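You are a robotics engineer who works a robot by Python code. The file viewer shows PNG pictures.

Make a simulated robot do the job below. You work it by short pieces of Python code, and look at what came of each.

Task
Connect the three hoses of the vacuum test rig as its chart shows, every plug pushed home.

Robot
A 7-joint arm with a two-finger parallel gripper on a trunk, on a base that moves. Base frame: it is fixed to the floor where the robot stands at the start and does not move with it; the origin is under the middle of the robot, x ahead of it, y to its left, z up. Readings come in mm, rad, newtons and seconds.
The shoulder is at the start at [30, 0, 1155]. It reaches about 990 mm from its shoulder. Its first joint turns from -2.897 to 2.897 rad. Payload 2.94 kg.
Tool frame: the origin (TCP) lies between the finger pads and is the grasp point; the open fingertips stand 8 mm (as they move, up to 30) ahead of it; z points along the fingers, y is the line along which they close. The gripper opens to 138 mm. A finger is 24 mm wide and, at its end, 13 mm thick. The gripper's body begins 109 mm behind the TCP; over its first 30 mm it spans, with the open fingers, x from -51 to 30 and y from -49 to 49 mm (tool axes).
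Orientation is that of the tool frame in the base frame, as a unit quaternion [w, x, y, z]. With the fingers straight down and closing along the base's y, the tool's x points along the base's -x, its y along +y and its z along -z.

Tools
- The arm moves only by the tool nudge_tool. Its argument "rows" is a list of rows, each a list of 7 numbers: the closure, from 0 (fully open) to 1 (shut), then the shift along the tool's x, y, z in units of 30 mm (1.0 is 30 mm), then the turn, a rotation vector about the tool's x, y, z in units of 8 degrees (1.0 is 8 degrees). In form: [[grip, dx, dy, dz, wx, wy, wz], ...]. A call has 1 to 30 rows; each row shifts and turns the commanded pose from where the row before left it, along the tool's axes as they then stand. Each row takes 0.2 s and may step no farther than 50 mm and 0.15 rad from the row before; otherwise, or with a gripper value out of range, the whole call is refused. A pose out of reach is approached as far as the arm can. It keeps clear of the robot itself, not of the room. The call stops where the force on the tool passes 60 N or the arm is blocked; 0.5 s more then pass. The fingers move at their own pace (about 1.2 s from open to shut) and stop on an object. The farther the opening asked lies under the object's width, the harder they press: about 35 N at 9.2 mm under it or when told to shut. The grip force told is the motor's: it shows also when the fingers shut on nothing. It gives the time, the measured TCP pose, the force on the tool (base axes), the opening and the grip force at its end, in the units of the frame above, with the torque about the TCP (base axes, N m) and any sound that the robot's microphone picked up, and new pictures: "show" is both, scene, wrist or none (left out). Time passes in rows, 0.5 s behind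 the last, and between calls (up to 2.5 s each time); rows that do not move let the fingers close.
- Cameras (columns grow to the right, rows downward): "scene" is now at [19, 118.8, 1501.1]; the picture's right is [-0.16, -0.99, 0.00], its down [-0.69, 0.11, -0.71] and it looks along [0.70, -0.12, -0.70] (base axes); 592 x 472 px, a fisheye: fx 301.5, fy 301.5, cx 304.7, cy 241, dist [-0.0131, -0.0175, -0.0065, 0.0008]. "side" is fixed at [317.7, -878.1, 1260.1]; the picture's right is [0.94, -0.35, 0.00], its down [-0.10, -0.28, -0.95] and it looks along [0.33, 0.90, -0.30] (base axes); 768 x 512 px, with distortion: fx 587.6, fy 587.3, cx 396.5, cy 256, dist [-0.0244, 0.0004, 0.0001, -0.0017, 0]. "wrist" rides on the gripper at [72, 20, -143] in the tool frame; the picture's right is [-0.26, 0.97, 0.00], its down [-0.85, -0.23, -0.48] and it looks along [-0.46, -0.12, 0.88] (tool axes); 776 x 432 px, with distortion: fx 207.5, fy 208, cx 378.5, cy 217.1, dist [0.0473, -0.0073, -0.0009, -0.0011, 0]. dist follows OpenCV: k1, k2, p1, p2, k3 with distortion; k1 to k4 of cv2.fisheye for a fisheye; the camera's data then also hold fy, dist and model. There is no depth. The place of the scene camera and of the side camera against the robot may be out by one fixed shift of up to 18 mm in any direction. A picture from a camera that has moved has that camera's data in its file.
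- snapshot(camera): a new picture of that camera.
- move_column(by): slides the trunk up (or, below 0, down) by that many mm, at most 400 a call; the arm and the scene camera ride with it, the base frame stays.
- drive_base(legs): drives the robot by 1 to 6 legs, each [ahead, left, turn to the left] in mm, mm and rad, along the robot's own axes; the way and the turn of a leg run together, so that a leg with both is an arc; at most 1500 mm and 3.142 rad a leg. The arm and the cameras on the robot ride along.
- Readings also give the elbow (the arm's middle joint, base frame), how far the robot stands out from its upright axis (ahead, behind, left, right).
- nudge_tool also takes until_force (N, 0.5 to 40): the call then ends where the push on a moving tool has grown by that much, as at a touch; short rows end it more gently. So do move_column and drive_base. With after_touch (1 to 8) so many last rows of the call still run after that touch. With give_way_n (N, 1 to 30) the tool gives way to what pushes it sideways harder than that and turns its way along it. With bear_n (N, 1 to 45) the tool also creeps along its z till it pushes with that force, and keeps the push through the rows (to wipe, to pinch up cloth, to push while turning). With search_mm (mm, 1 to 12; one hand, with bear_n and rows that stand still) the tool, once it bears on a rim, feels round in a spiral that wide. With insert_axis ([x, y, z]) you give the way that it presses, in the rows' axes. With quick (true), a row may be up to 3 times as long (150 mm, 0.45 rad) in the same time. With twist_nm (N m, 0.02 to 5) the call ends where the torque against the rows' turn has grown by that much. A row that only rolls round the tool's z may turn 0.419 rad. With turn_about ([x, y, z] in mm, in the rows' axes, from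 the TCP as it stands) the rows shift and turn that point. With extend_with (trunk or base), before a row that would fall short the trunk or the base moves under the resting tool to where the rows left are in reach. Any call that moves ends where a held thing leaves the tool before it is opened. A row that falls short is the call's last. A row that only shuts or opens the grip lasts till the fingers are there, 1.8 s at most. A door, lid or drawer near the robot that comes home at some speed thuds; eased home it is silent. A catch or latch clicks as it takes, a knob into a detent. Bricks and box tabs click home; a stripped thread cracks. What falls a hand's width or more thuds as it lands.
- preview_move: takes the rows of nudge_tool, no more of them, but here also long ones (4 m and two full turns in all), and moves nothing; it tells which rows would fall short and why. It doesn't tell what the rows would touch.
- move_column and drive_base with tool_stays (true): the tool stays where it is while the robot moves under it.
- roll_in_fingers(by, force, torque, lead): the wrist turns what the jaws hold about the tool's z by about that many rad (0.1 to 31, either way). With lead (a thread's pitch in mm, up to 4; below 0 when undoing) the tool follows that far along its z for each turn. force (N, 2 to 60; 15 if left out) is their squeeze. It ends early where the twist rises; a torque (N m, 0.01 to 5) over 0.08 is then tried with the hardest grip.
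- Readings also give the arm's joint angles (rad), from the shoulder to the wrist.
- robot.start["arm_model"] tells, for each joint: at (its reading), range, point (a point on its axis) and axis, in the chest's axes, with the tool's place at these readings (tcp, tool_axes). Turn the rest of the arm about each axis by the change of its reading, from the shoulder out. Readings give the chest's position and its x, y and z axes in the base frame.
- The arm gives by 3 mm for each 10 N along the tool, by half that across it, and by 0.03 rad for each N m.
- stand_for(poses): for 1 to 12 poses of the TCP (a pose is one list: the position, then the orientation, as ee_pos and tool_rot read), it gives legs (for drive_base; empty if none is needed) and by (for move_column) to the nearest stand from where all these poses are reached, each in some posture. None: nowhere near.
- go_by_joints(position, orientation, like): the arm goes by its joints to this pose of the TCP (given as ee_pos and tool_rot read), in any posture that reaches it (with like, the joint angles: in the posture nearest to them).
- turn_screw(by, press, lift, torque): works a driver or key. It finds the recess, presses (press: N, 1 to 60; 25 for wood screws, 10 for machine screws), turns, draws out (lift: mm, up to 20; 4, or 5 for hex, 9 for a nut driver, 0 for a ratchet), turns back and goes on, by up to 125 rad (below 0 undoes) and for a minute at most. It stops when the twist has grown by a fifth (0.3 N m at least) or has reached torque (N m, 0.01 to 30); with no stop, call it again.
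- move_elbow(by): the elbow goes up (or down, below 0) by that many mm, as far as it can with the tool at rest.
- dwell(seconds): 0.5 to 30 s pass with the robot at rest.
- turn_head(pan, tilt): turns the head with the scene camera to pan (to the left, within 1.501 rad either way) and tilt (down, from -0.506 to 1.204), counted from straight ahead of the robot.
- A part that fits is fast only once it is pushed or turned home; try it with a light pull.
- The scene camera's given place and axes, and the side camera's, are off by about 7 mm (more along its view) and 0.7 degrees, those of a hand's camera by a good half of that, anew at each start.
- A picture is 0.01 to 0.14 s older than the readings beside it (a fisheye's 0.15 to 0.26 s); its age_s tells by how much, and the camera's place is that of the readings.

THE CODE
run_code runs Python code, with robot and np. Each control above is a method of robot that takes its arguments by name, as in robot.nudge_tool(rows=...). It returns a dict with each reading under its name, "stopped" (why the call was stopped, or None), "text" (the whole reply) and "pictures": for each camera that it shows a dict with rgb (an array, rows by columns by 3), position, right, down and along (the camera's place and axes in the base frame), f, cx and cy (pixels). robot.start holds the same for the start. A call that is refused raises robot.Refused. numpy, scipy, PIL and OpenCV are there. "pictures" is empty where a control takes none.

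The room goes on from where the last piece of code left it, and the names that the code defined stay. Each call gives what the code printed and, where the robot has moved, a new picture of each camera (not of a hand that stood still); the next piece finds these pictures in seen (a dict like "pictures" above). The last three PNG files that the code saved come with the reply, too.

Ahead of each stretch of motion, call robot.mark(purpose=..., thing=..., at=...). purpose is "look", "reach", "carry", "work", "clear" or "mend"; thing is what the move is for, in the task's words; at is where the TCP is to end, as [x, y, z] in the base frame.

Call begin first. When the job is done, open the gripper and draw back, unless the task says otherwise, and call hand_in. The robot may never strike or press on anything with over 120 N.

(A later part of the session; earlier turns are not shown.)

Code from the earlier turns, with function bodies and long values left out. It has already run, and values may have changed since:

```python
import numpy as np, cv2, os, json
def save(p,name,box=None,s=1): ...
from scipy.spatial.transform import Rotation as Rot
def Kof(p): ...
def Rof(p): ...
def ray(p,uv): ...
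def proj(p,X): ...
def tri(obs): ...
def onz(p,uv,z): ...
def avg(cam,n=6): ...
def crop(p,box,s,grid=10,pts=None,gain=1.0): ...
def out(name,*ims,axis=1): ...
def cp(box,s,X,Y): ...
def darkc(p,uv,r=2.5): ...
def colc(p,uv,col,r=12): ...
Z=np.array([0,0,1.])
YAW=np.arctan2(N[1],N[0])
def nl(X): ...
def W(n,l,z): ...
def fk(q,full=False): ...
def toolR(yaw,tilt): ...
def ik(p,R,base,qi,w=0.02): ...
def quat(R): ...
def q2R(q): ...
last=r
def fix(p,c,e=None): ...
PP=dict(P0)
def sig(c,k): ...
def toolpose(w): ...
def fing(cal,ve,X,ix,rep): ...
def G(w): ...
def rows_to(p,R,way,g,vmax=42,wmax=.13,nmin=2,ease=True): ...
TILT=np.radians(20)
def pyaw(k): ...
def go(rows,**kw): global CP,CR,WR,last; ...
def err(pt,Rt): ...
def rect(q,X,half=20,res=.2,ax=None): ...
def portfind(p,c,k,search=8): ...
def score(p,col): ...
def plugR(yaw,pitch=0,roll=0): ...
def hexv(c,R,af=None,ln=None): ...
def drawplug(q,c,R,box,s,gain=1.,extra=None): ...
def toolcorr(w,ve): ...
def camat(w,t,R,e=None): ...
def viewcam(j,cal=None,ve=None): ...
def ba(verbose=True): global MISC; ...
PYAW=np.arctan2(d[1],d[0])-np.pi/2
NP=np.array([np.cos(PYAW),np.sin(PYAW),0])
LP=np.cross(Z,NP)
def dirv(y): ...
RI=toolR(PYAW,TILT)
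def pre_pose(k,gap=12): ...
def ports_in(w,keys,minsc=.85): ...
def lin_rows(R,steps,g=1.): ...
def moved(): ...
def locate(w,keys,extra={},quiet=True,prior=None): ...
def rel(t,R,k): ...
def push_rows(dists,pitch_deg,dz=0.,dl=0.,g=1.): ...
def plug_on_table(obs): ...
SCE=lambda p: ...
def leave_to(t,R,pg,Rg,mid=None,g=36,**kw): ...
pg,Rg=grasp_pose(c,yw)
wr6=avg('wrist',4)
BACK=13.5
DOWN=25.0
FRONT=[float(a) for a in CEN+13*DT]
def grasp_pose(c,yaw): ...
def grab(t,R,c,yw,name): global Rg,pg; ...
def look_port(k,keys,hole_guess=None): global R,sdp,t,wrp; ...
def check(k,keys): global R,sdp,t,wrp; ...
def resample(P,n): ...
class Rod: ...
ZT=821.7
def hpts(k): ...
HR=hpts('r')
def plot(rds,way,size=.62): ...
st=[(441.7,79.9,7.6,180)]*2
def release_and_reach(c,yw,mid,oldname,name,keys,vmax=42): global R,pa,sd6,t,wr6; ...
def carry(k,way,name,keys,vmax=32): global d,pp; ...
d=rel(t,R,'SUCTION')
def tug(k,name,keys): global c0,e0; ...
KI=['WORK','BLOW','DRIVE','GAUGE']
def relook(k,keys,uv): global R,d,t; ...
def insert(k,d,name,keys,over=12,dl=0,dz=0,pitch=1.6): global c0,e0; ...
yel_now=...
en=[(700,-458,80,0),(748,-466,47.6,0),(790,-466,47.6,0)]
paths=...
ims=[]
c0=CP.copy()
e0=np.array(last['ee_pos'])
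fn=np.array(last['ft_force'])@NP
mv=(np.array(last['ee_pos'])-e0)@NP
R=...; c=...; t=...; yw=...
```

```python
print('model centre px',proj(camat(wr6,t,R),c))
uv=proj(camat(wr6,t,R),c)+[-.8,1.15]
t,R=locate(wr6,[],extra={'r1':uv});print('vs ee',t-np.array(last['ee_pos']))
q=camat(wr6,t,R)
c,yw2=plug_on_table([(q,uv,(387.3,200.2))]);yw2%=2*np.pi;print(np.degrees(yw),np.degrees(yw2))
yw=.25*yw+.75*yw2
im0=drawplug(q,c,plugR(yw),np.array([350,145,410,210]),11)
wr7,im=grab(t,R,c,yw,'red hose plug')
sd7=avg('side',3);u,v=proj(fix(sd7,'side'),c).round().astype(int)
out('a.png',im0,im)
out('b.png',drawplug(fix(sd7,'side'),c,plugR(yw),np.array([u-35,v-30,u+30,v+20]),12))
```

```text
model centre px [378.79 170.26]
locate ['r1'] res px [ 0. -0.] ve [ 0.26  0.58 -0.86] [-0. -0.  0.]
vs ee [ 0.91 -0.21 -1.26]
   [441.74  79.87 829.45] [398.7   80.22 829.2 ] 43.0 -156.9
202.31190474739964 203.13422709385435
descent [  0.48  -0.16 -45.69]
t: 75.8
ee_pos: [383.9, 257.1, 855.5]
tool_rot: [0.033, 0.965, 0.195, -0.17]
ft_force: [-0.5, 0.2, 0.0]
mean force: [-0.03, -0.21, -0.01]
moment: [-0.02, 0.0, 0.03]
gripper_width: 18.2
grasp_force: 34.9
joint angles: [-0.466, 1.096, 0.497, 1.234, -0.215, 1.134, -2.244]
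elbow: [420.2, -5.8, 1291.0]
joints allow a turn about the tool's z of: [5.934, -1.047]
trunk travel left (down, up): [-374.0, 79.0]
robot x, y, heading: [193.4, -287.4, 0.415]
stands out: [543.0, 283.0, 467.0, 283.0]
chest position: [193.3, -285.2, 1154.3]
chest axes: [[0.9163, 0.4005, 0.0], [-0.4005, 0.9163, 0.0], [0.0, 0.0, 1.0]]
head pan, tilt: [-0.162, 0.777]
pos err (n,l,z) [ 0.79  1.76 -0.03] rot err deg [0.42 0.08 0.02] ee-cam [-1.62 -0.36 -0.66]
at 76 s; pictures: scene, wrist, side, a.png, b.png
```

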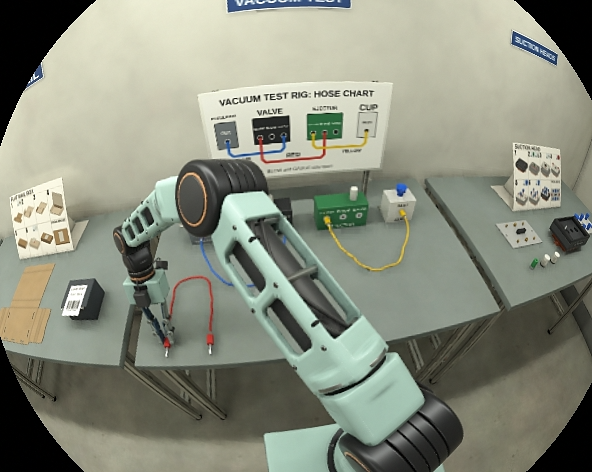

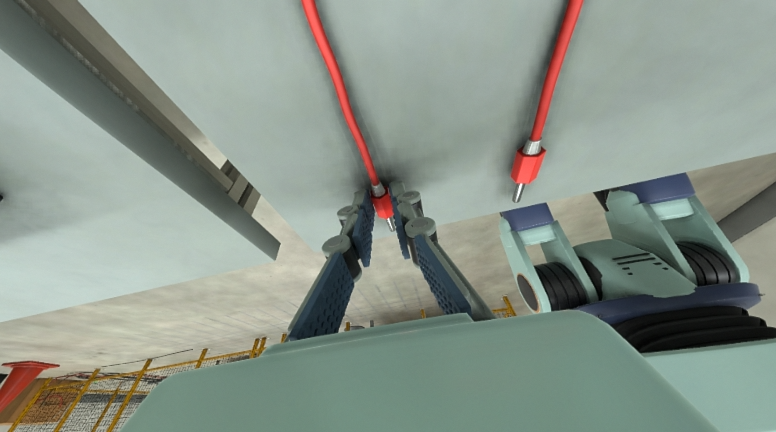

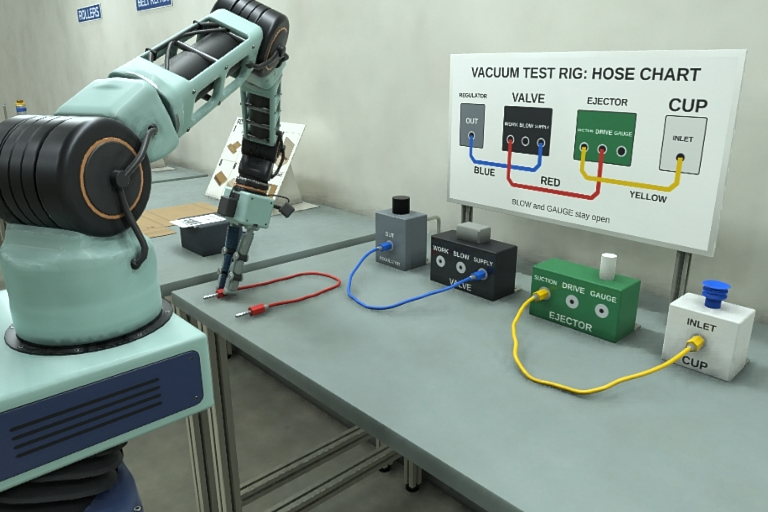

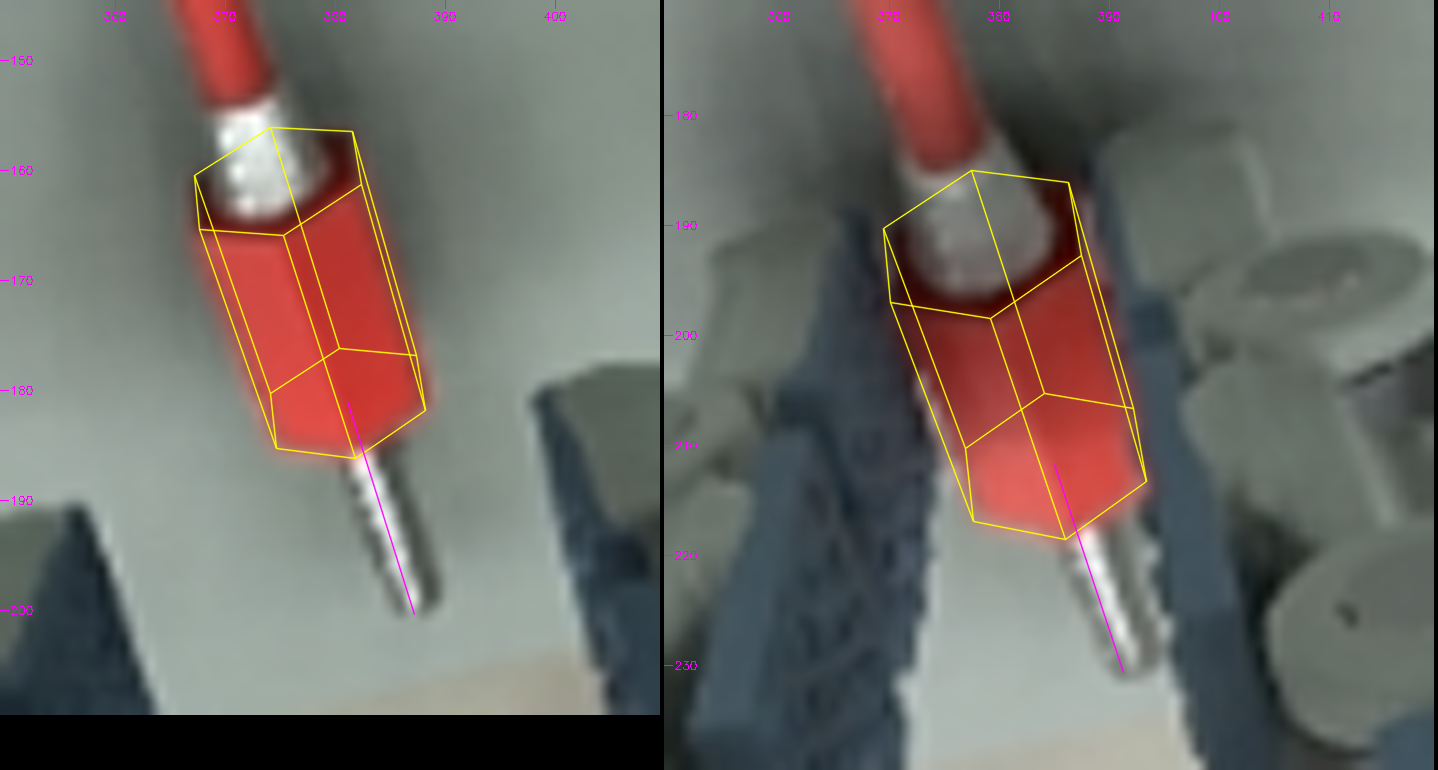

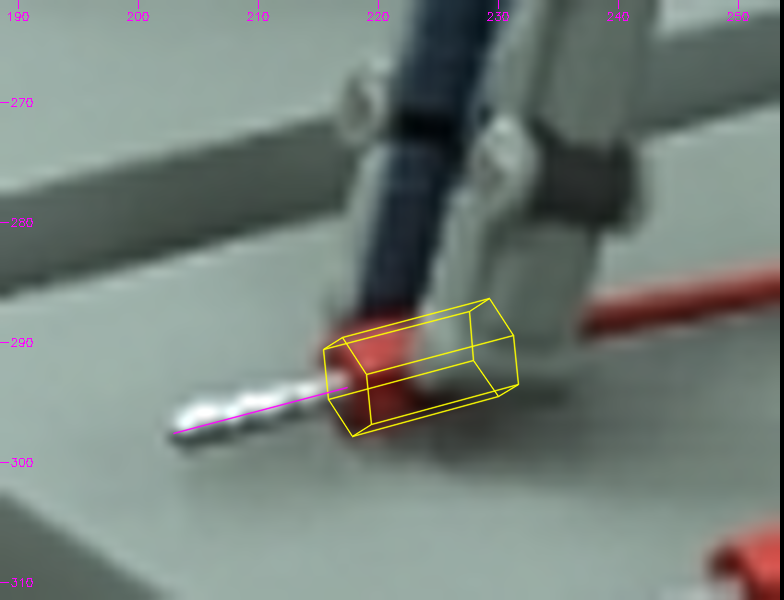

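```python
def wp(n,l,h,a):
    y=YAW+np.radians(a);return (W(n,l,ZT+h)-BACK*dirv(y)+Z*DOWN,toolR(y,TILT))
KD=['WORK','BLOW','GAUGE']
carry('DRIVE',[wp(462,80,58,178),wp(550,55,180,140),wp(595,-90,220,80),wp(640,-330,160,20),wp(700,-455,82,1)],'red hose plug to ejector DRIVE',KD,vmax=36)
```

```text
Traceback (most recent call last):
  File "code42", line 5, in <module>
    carry('DRIVE',[wp(462,80,58,178),wp(550,55,180,140),wp(595,-90,220,80),wp(640,-330,160,20),wp(700,-455,82,1)],'red hose plug to ejector DRIVE',KD,vmax=36)
    ~~~~~^^^^^^^^^^^^^^^^^^^^^^^^^^^^^^^^^^^^^^^^^^^^^^^^^^^^^^^^^^^^^^^^^^^^^^^^^^^^^^^^^^^^^^^^^^^^^^^^^^^^^^^^^^^^^^^^^^^^^^^^^^^^^^^^^^^^^^^^^^^^^^^^^^^^^
  File "code31", line 5, in carry
    rows=rows_to(pg,Rg,way+[(pp,RI)],1.,vmax=vmax,wmax=.12);pv=robot.preview_move(rows=rows)['text'];print(len(rows),pv)
                                                               ~~~~~~~~~~~~~~~~~~^^^^^^^^^^^
Refused: the rows must be a list of 1 to 30 entries
at 76 s; pictures: none, as the robot has not moved
```

```python
way=[wp(462,80,58,178),wp(550,55,180,140),wp(595,-90,220,80),wp(640,-330,160,20),wp(700,-455,82,1)]
pp=pre_pose('DRIVE')
for vm,wm in [(40,.13),(42,.135),(44,.14),(46,.143)]:
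    rows=rows_to(pg,Rg,way+[(pp,RI)],1.,vmax=vm,wmax=wm);print(vm,len(rows))
    if len(rows)<=30: break
print(np.round([np.linalg.norm(r[1:4])*30 for r in rows]),np.round([np.linalg.norm(r[4:])*8 for r in rows],1))
pv=robot.preview_move(rows=rows)['text'] if len(rows)<=30 else 'long';print(pv)
if pv=='every row is in reach':
    robot.mark(purpose='carry',thing='red hose plug to ejector DRIVE',at=[float(v) for v in pp])
    go(rows);err(pp,RI)
    sdp=avg('side',4);wrp=avg('wrist',4)
    relook('DRIVE',['WORK','BLOW','GAUGE'],None)
```

```text
40 30
[14. 31. 35. 35. 33. 30. 23. 17. 16. 18. 20. 22. 23. 24. 23. 23. 26. 28. 30. 31. 32. 33. 33. 34. 42. 44. 40. 37. 28. 10.] [0.3 0.8 5.7 7.4 7.4 7.4 7.4 7.4 7.4 7.4 7.4 7.4 7.4 7.4 7.4 7.4 7.4 7.4 7.4 7.4 7.4 7.4 7.4 6.2 4.9 4.9 4.9 2.6 0.7 0.2]
every row is in reach
t: 82.4
ee_pos: [860.3, -131.6, 894.5]
tool_rot: [0.171, -0.197, 0.965, 0.033]
ft_force: [0.3, -0.1, -0.4]
moment: [0.03, 0.02, 0.02]
gripper_width: 18.5
grasp_force: 35.2
joint angles: [0.105, 0.84, -0.176, 1.517, 0.429, 0.482, -0.543]
elbow: [500.4, -189.7, 1367.8]
joints allow a turn about the tool's z of: [4.014, -3.491]
trunk travel left (down, up): [-374.0, 79.0]
robot x, y, heading: [193.3, -287.4, 0.415]
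stands out: [693.0, 283.0, 283.0, 283.0]
chest position: [193.2, -285.2, 1153.7]
chest axes: [[0.9163, 0.4005, 0.0], [-0.4005, 0.9163, 0.0], [0.0, 0.0, 1.0]]
head pan, tilt: [-0.162, 0.777]
pos err (n,l,z) [ 0.07 -1.69  0.05] rot err deg [ 0.2  -0.14 -0.13] ee-cam [-1.59  1.92  0.49]
locate ['WORK', 'BLOW'] res px [ 0.1 -0.1 -0.1  0.1] ve [-2.39  0.36  0.22] [0.02 0.01 0.05]
tip depth,l,z [-13.91  -0.41   0.42] axis yaw,pitch(up) [0.11 0.14]
at 82 s; pictures: scene, wrist, side, a.png
```

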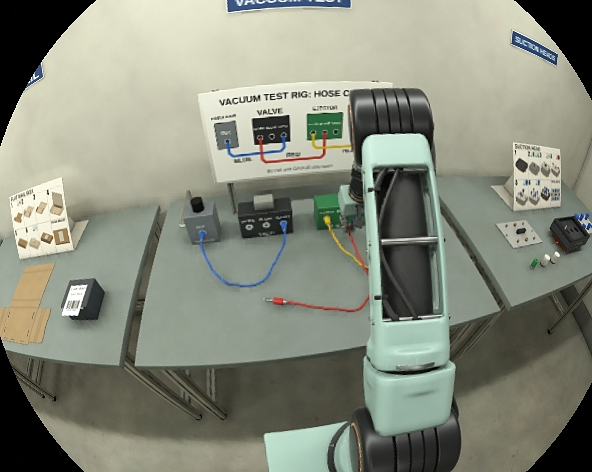

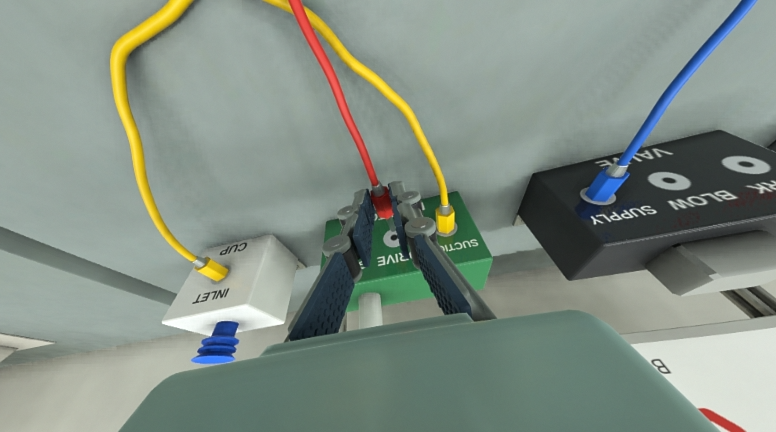

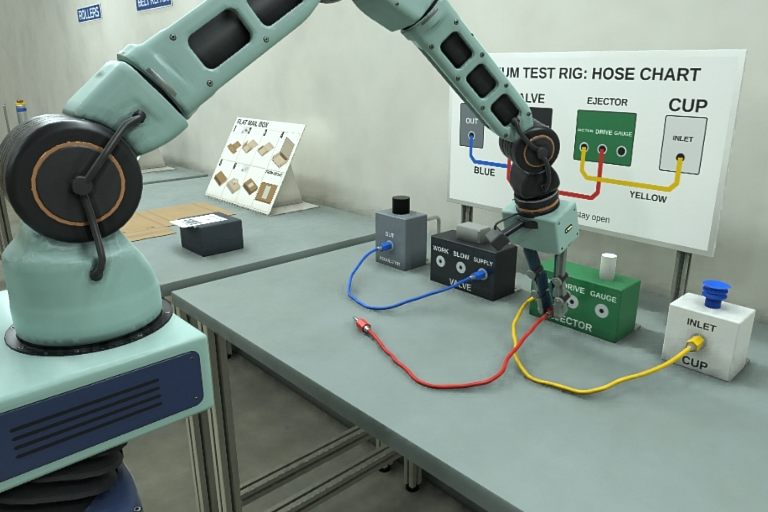

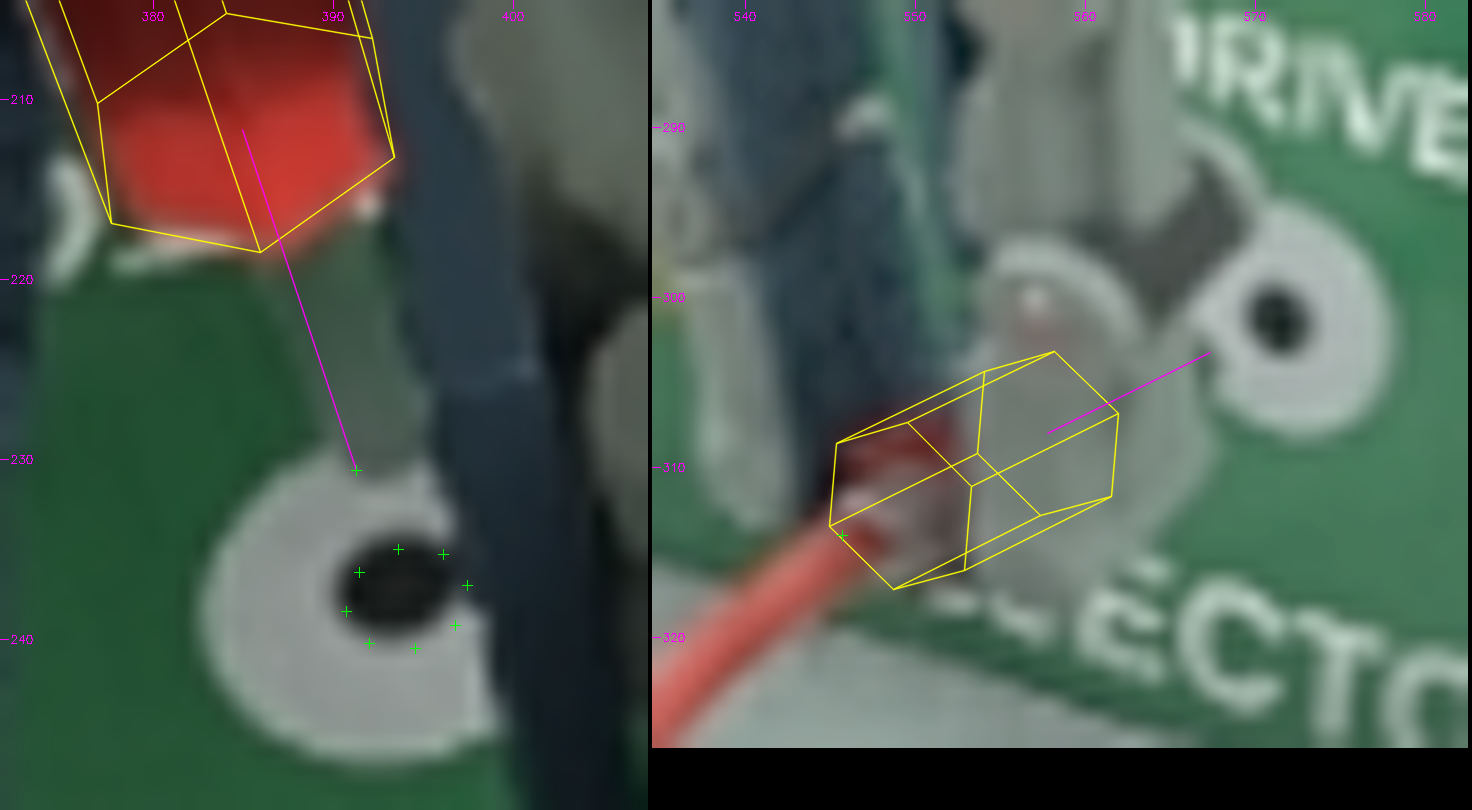

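```python
relook('DRIVE',['WORK','BLOW'],(393.4,237.05));print(t-np.array(last['ee_pos']))
```

```text
locate ['DRIVE', 'WORK', 'BLOW'] res px [ 0.1  0.1  0.1 -0.  -0.2 -0.1] ve [-1.57  1.12  0.39] [-0.06 -0.02  0.19]
tip depth,l,z [-12.87   0.07   0.58] axis yaw,pitch(up) [0.24 0.14]
[-2.34 -1.3   0.31]
at 82 s; pictures: a.png
```

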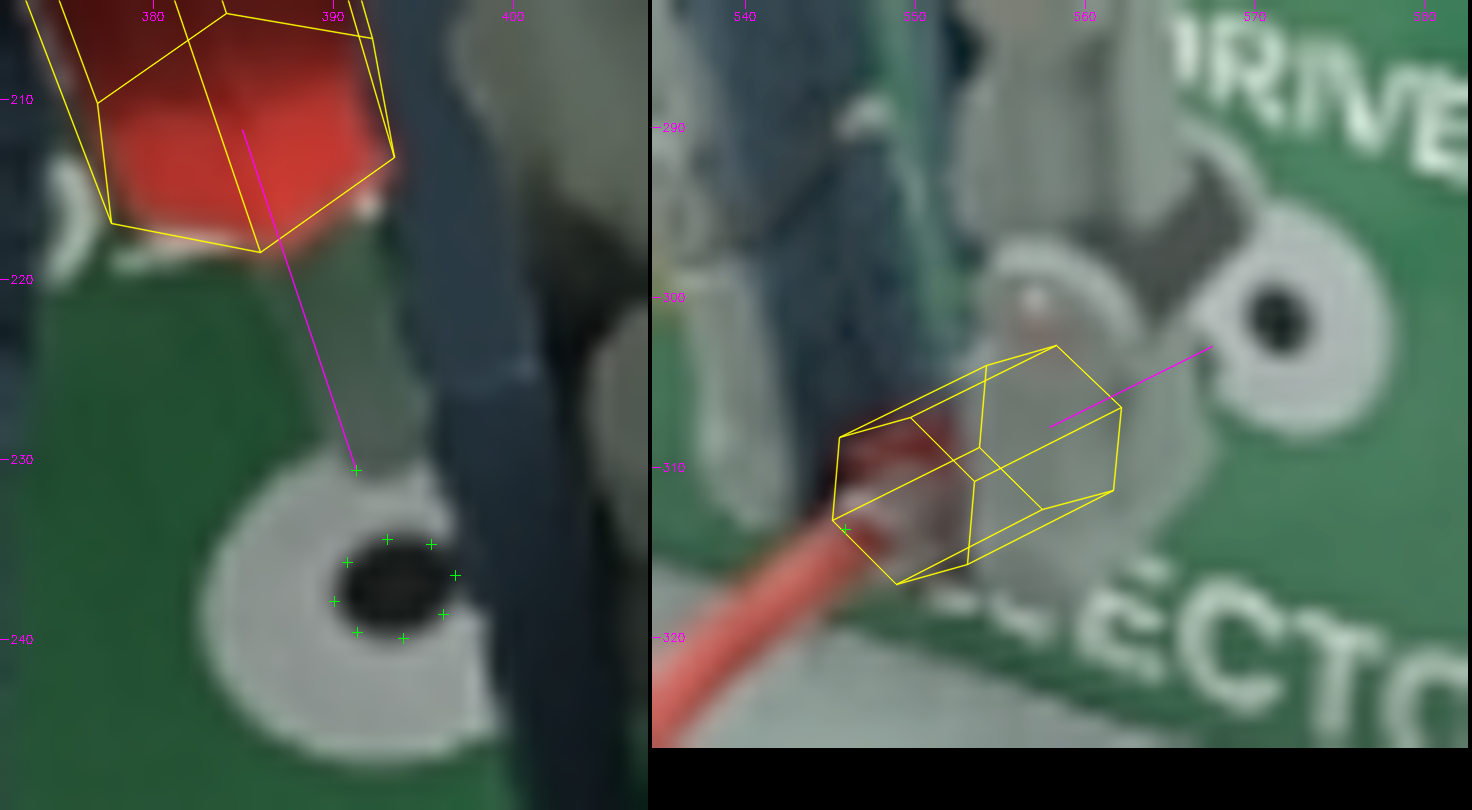

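```python
d[0]+=.6
insert('DRIVE',d,'red hose plug pushed home in ejector DRIVE',['WORK','BLOW'],dl=-1.0,dz=.4,pitch=1.4)
```

```text
t: 86.4
ee_pos: [899.8, -115.7, 894.3]
tool_rot: [0.167, -0.199, 0.965, 0.037]
ft_force: [-18.1, -6.7, 0.1]
moment: [-0.12, 0.48, 0.02]
gripper_width: 17.9
grasp_force: 34.7
joint angles: [0.094, 0.956, -0.201, 1.286, 0.407, 0.606, -0.48]
elbow: [523.4, -183.4, 1331.7]
joints allow a turn about the tool's z of: [3.84, -3.316]
trunk travel left (down, up): [-374.0, 79.0]
robot x, y, heading: [193.3, -287.4, 0.415]
stands out: [737.0, 283.0, 283.0, 283.0]
chest position: [192.2, -284.9, 1153.7]
chest axes: [[0.9163, 0.4005, 0.0018], [-0.4005, 0.9163, -0.0002], [-0.0018, -0.0006, 1.0]]
head pan, tilt: [-0.162, 0.777]
heard: snap
moved [44.06  0.   -0.3 ]
moved [42.57 -0.92 -0.2 ]
force n,l,z [-19.28   0.96   0.1 ]
locate ['BLOW'] res px [ 0. -0.] ve [-1.61  1.4  -0.3 ] [0.   0.   0.01]
tip depth,l,z [31.14  0.62 -0.69] axis yaw,pitch(up) [ 0.34 -0.14]
at 86 s; pictures: scene, wrist, side, b.png
```

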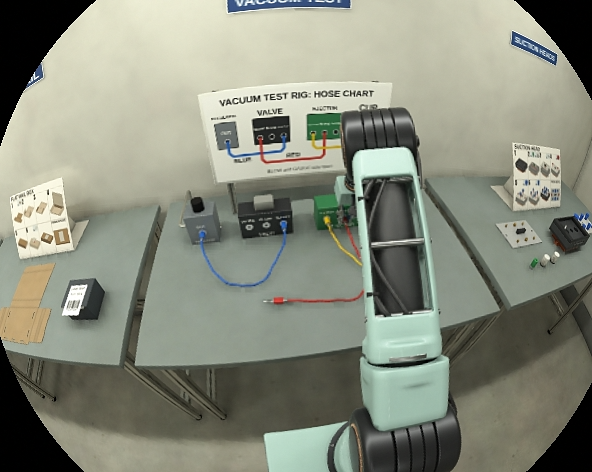

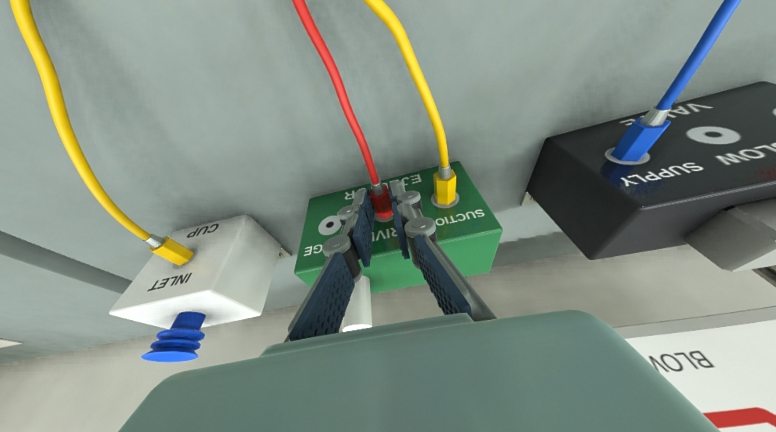

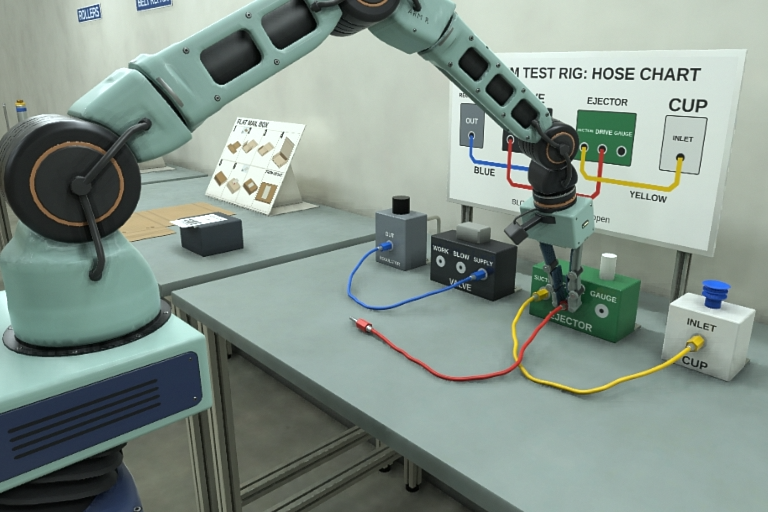

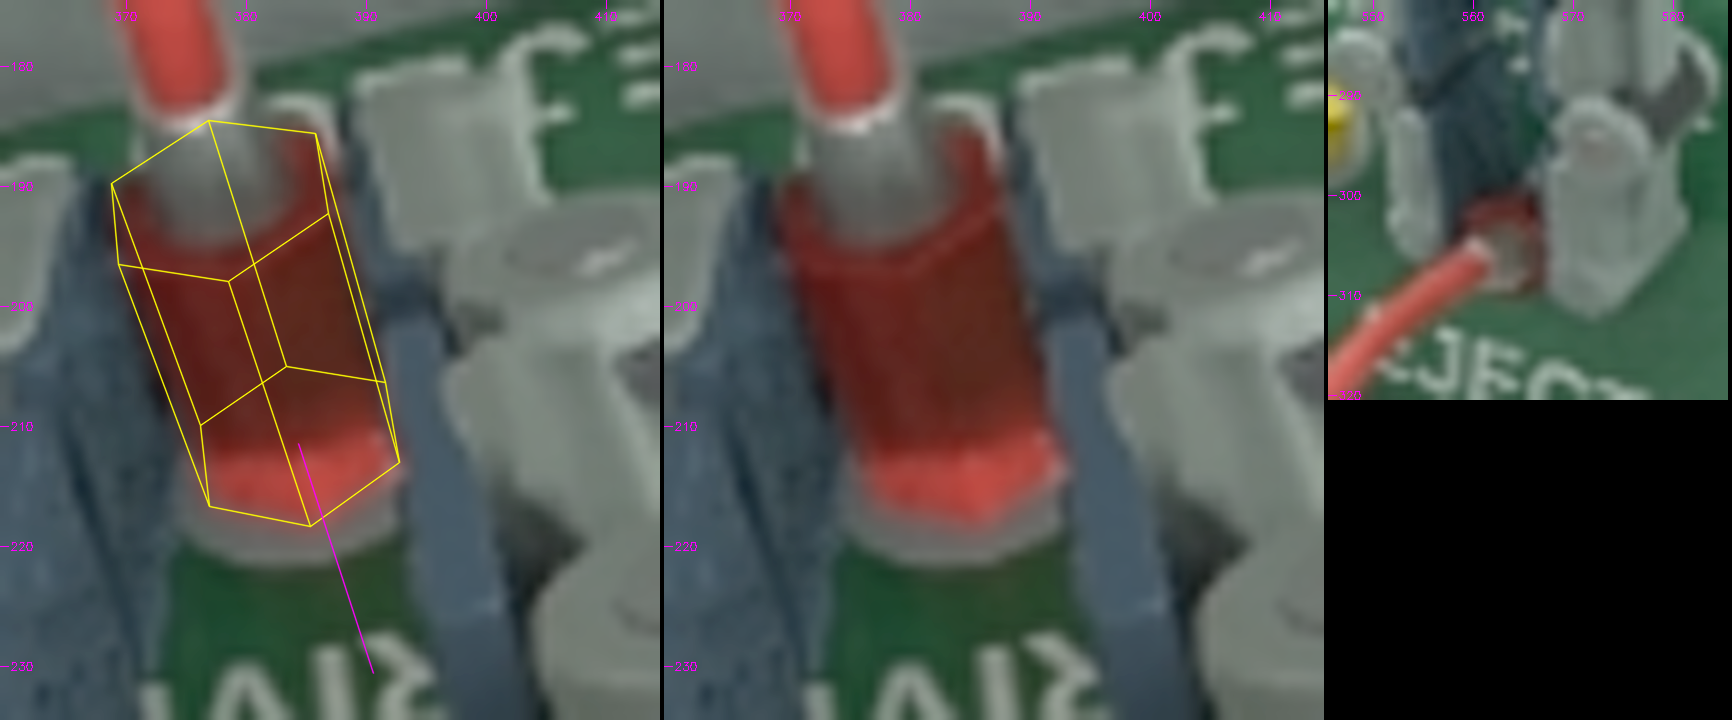

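```python
def tug(k,name,keys):
    global c0,e0
    f=-np.array(last['ft_force'])@NP;dist=(f+7)/1.8 if f>10 else (f+7)/2.2;n=2 if dist<8 else 3
    c0=CP.copy();e0=np.array(last['ee_pos'])
    robot.mark(purpose='work',thing='light pull on '+name,at=[float(v) for v in t-NP*.5])
    go(push_rows([-dist/n]*n,-dist*.11,dz=-dist*.13)+[[1,0,0,0,0,0,0]]*2,turn_about=FRONT);moved();check(k,keys)
tug('DRIVE','the red hose plug in DRIVE',['BLOW'])
sc=avg('scene',4)
out('a.png',crop(sdp,(340,305,390,345),15),crop(sc,(255,285,300,315),15))
```

```text
t: 87.5
ee_pos: [899.5, -115.8, 894.3]
tool_rot: [0.174, -0.201, 0.963, 0.038]
ft_force: [3.9, 3.1, -1.3]
mean force: [4.89, 2.57, -1.72]
moment: [0.05, -0.05, -0.01]
gripper_width: 17.9
grasp_force: 34.8
joint angles: [0.099, 0.939, -0.188, 1.319, 0.412, 0.572, -0.496]
elbow: [517.8, -185.9, 1339.6]
joints allow a turn about the tool's z of: [3.84, -3.316]
trunk travel left (down, up): [-374.0, 79.0]
robot x, y, heading: [193.5, -287.4, 0.415]
stands out: [736.0, 283.0, 283.0, 283.0]
chest position: [194.5, -284.5, 1154.3]
chest axes: [[0.9163, 0.4006, -0.0006], [-0.4006, 0.9163, 0.0], [0.0006, 0.0003, 1.0]]
head pan, tilt: [-0.162, 0.777]
moved [-1.55  0.79 -1.06]
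moved [-0.32  0.03  0.  ]
force n,l,z [ 4.81  1.32 -1.3 ]
locate ['BLOW'] res px [-0.  0.] ve [0.28 1.4  0.18] [ 0.01  0.   -0.01]
tip depth,l,z [31.65  0.76 -0.52] axis yaw,pitch(up) [0.43 0.61]
at 88 s; pictures: scene, wrist, side, b.png, a.png
```

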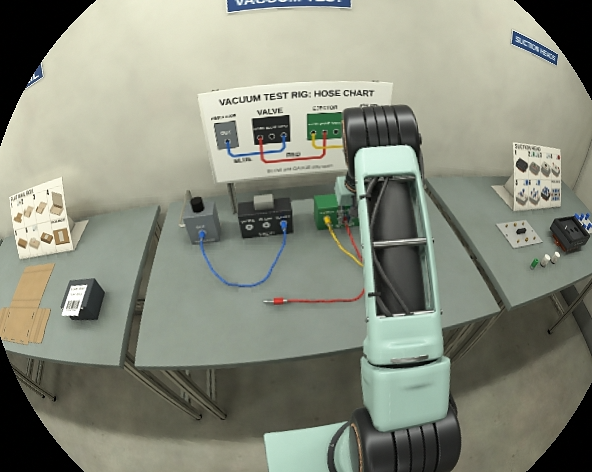

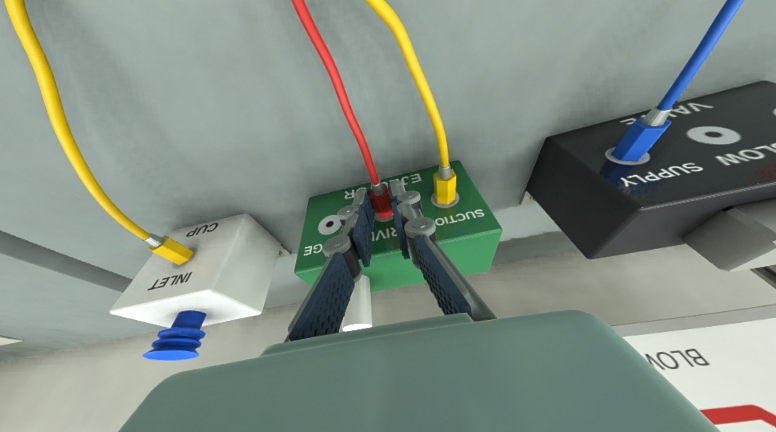

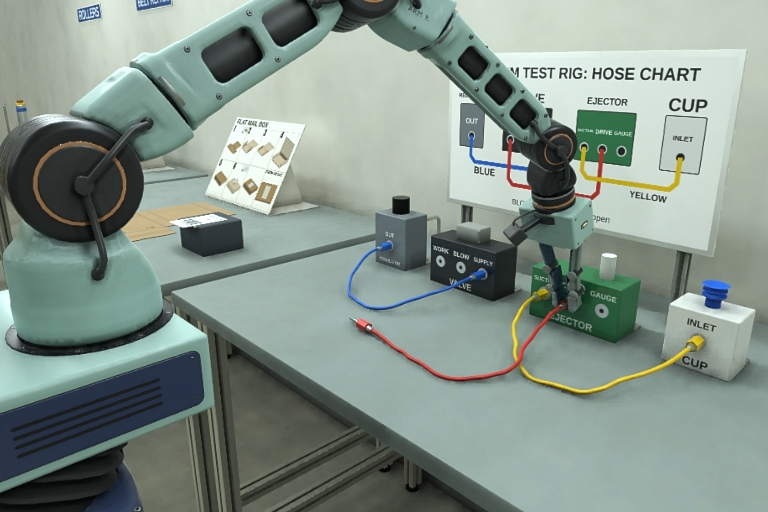

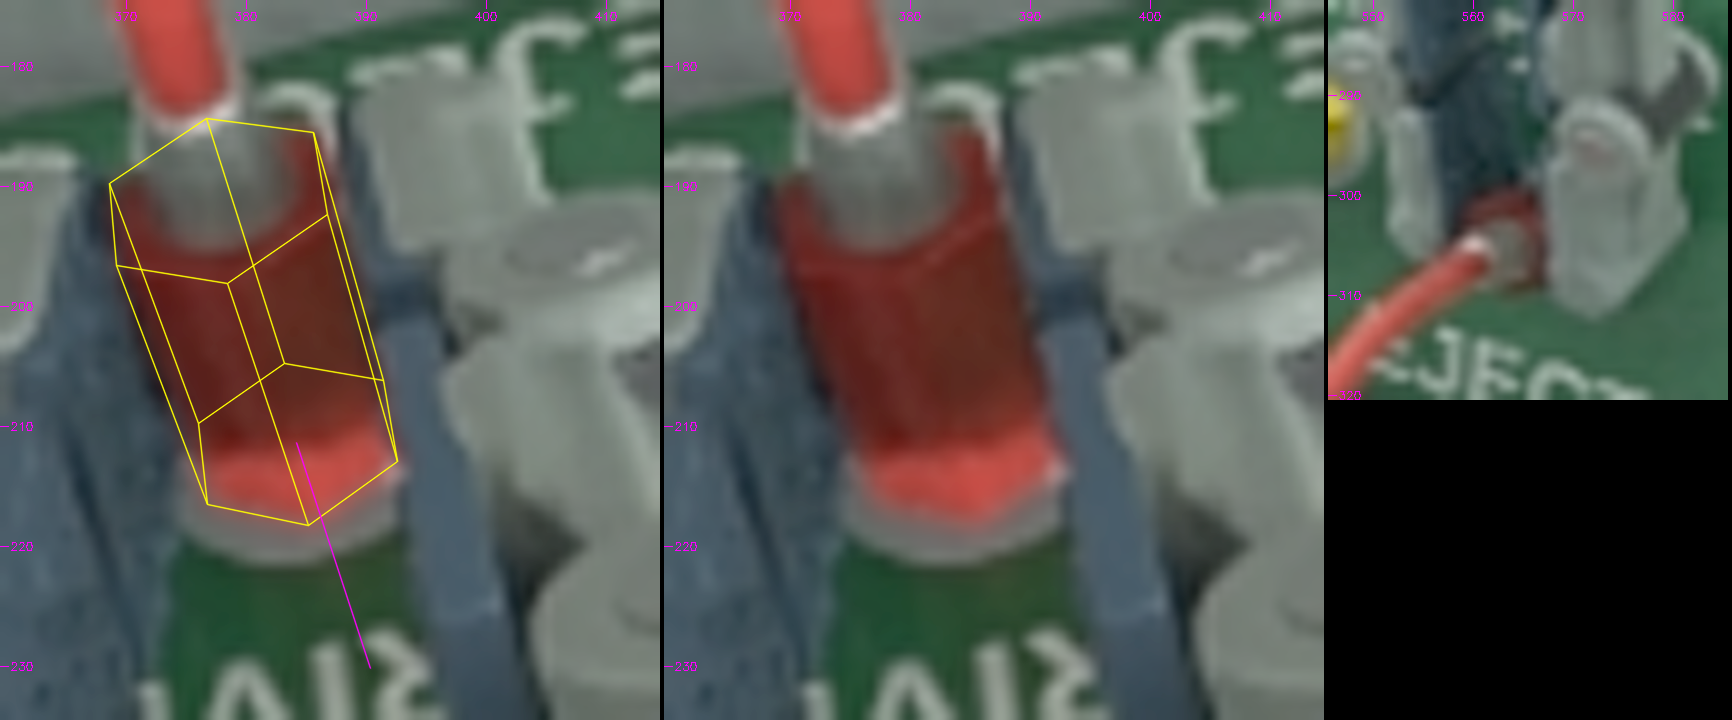

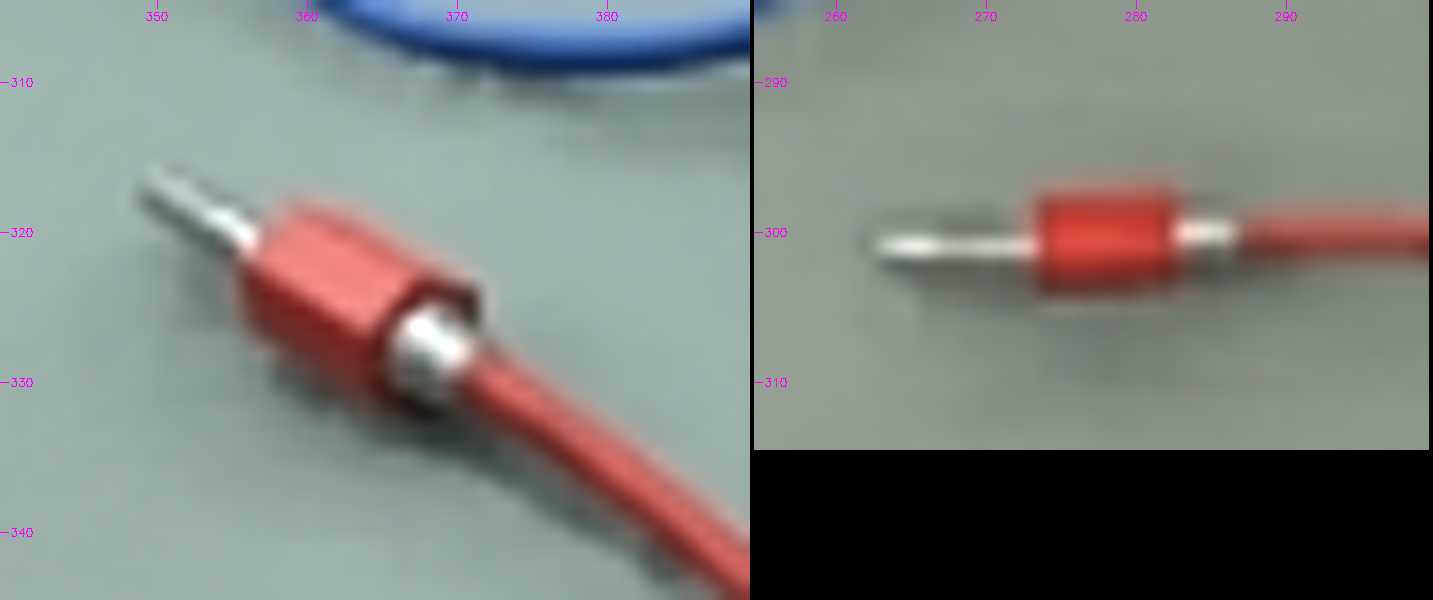

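```python
c,yw=plug_on_table([(fix(sdp,'side'),(363.5,325.0),(349.2,316.8)),(SCE(sc),(278.1,300.5),(262.8,300.9))])
t=t-NP*3;R=R@Rot.from_euler('y',.5,degrees=True).as_matrix()
mid=[(W(690,-420,945),toolR(PYAW+np.radians(20),TILT))]
release_and_reach(c,yw,mid,'red hose plug in ejector DRIVE','second red hose plug',['WORK','BLOW'])
```

```text
[ 538.97 -226.72  829.45] [ 543.83 -182.44  829.2 ] 44.5 107.3
   [ 539.24 -226.21  829.45] [ 544.19 -185.29  829.2 ] 41.2 106.7
14 every row is in reach
t: 92.0
ee_pos: [590.1, -3.4, 901.6]
tool_rot: [-0.102, 0.789, -0.59, -0.138]
ft_force: [-0.7, -0.1, 0.4]
moment: [-0.04, 0.04, 0.0]
gripper_width: 35.6
grasp_force: 0.0
joint angles: [0.307, 0.611, 0.394, 2.019, 0.246, 0.515, -1.641]
elbow: [447.4, -235.6, 1428.8]
joints allow a turn about the tool's z of: [5.411, -2.443]
trunk travel left (down, up): [-374.0, 79.0]
robot x, y, heading: [193.4, -287.4, 0.415]
stands out: [523.0, 283.0, 283.0, 283.0]
chest position: [192.5, -284.6, 1154.2]
chest axes: [[0.9163, 0.4005, 0.0], [-0.4005, 0.9163, 0.0], [0.0, 0.0, 1.0]]
head pan, tilt: [-0.162, 0.777]
pos err (n,l,z) [ 1.5  -1.7   2.03] rot err deg [0.17 0.17 0.55] ee-cam [-2.11 -0.03  0.53]
locate ['WORK', 'BLOW'] res px [ 0.  0. -0. -0.] ve [-0.81  1.49  0.4 ] [ 0.01 -0.01  0.  ]
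at 92 s; pictures: scene, wrist, side, a.png
```

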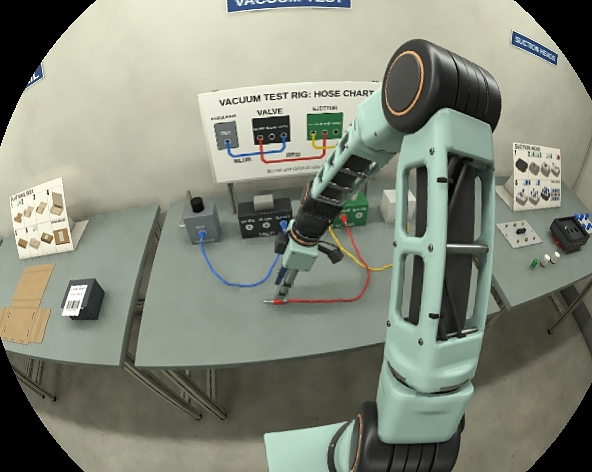

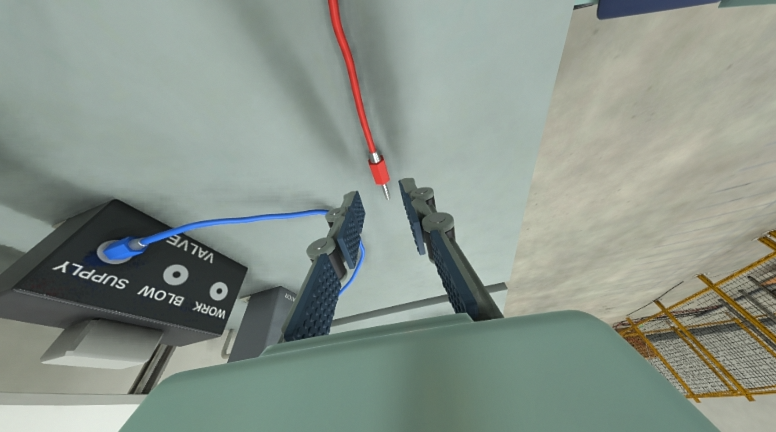

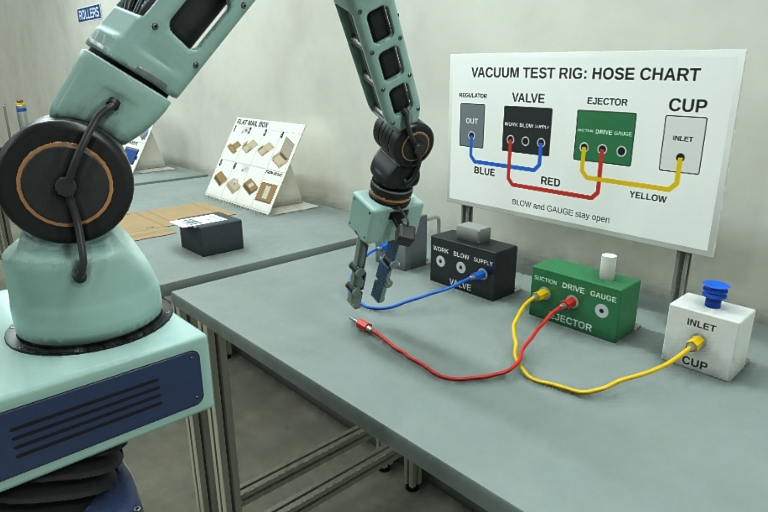

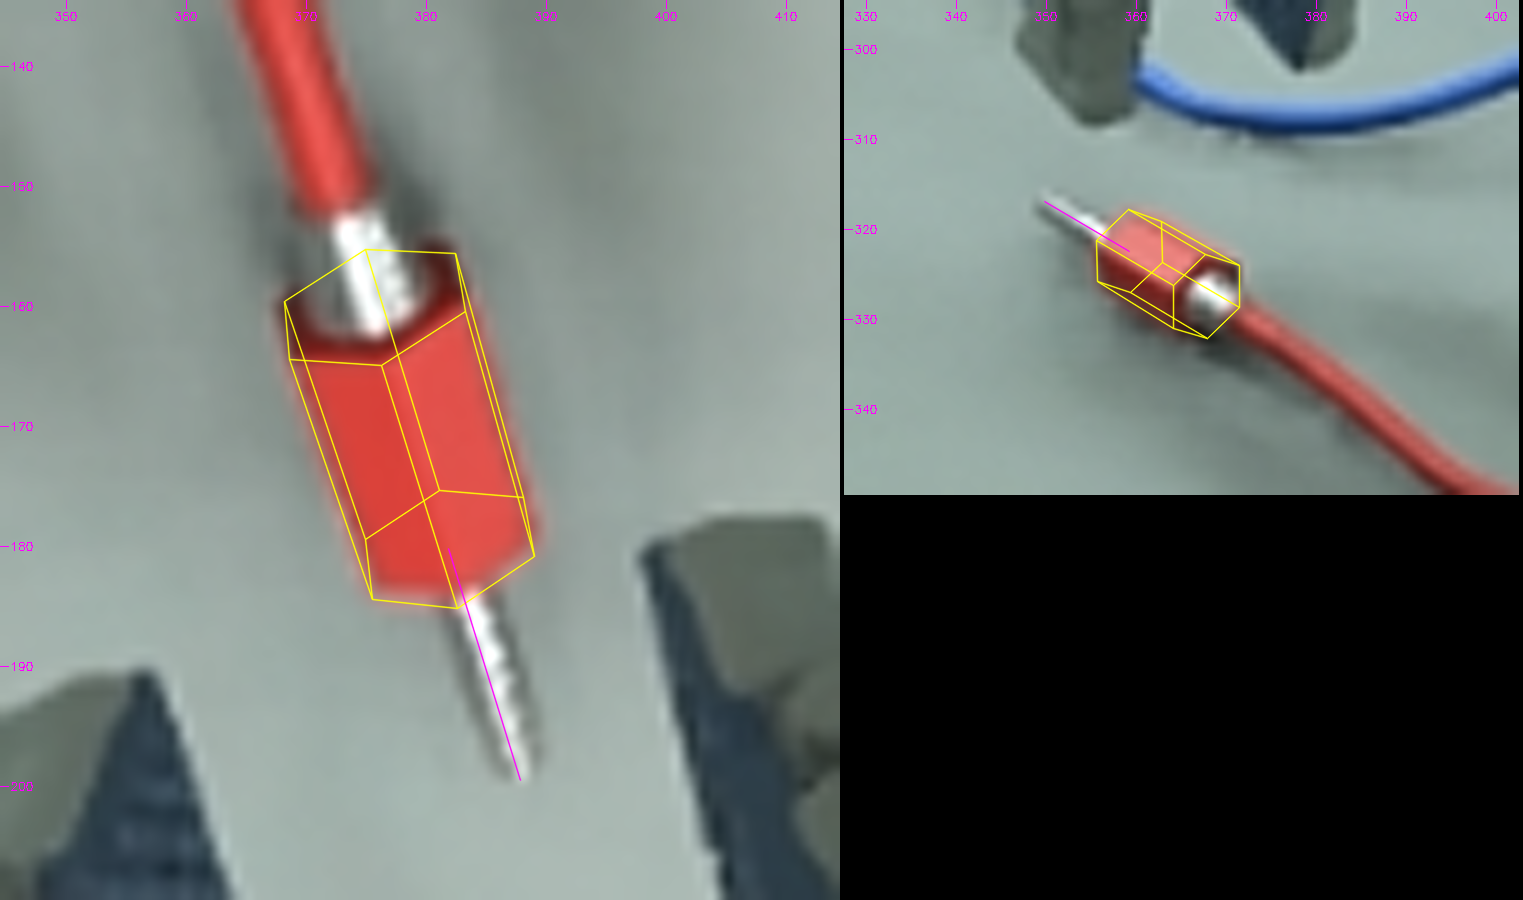

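```python
c=c-.5*dirv(yw);yw-=np.radians(.5)
wr7,im=grab(t,R,c,yw,'second red hose plug')
sd7=avg('side',3);u,v=proj(fix(sd7,'side'),c).round().astype(int)
out('a.png',im,drawplug(fix(sd7,'side'),c,plugR(yw),np.array([u-30,v-30,u+30,v+20]),12))
```

```text
descent [ -1.53  -0.48 -47.44]
t: 94.1
ee_pos: [588.7, -4.5, 854.3]
tool_rot: [-0.104, 0.79, -0.587, -0.142]
ft_force: [-0.2, -0.4, 0.6]
mean force: [-0.44, 0.04, 0.07]
moment: [0.01, -0.02, 0.0]
gripper_width: 18.0
grasp_force: 35.0
joint angles: [0.321, 0.73, 0.4, 2.018, 0.229, 0.412, -1.682]
elbow: [480.5, -234.9, 1401.0]
joints allow a turn about the tool's z of: [5.411, -2.443]
trunk travel left (down, up): [-374.0, 79.0]
robot x, y, heading: [193.4, -287.4, 0.415]
stands out: [521.0, 283.0, 283.0, 283.0]
chest position: [192.6, -284.6, 1154.2]
chest axes: [[0.9163, 0.4005, 0.0], [-0.4005, 0.9163, 0.0], [0.0, 0.0, 1.0]]
head pan, tilt: [-0.162, 0.777]
pos err (n,l,z) [-0.55 -1.69 -0.02] rot err deg [-0.27 -0.45 -0.36] ee-cam [-2.1  -0.54  0.82]
at 94 s; pictures: scene, wrist, side, a.png
```

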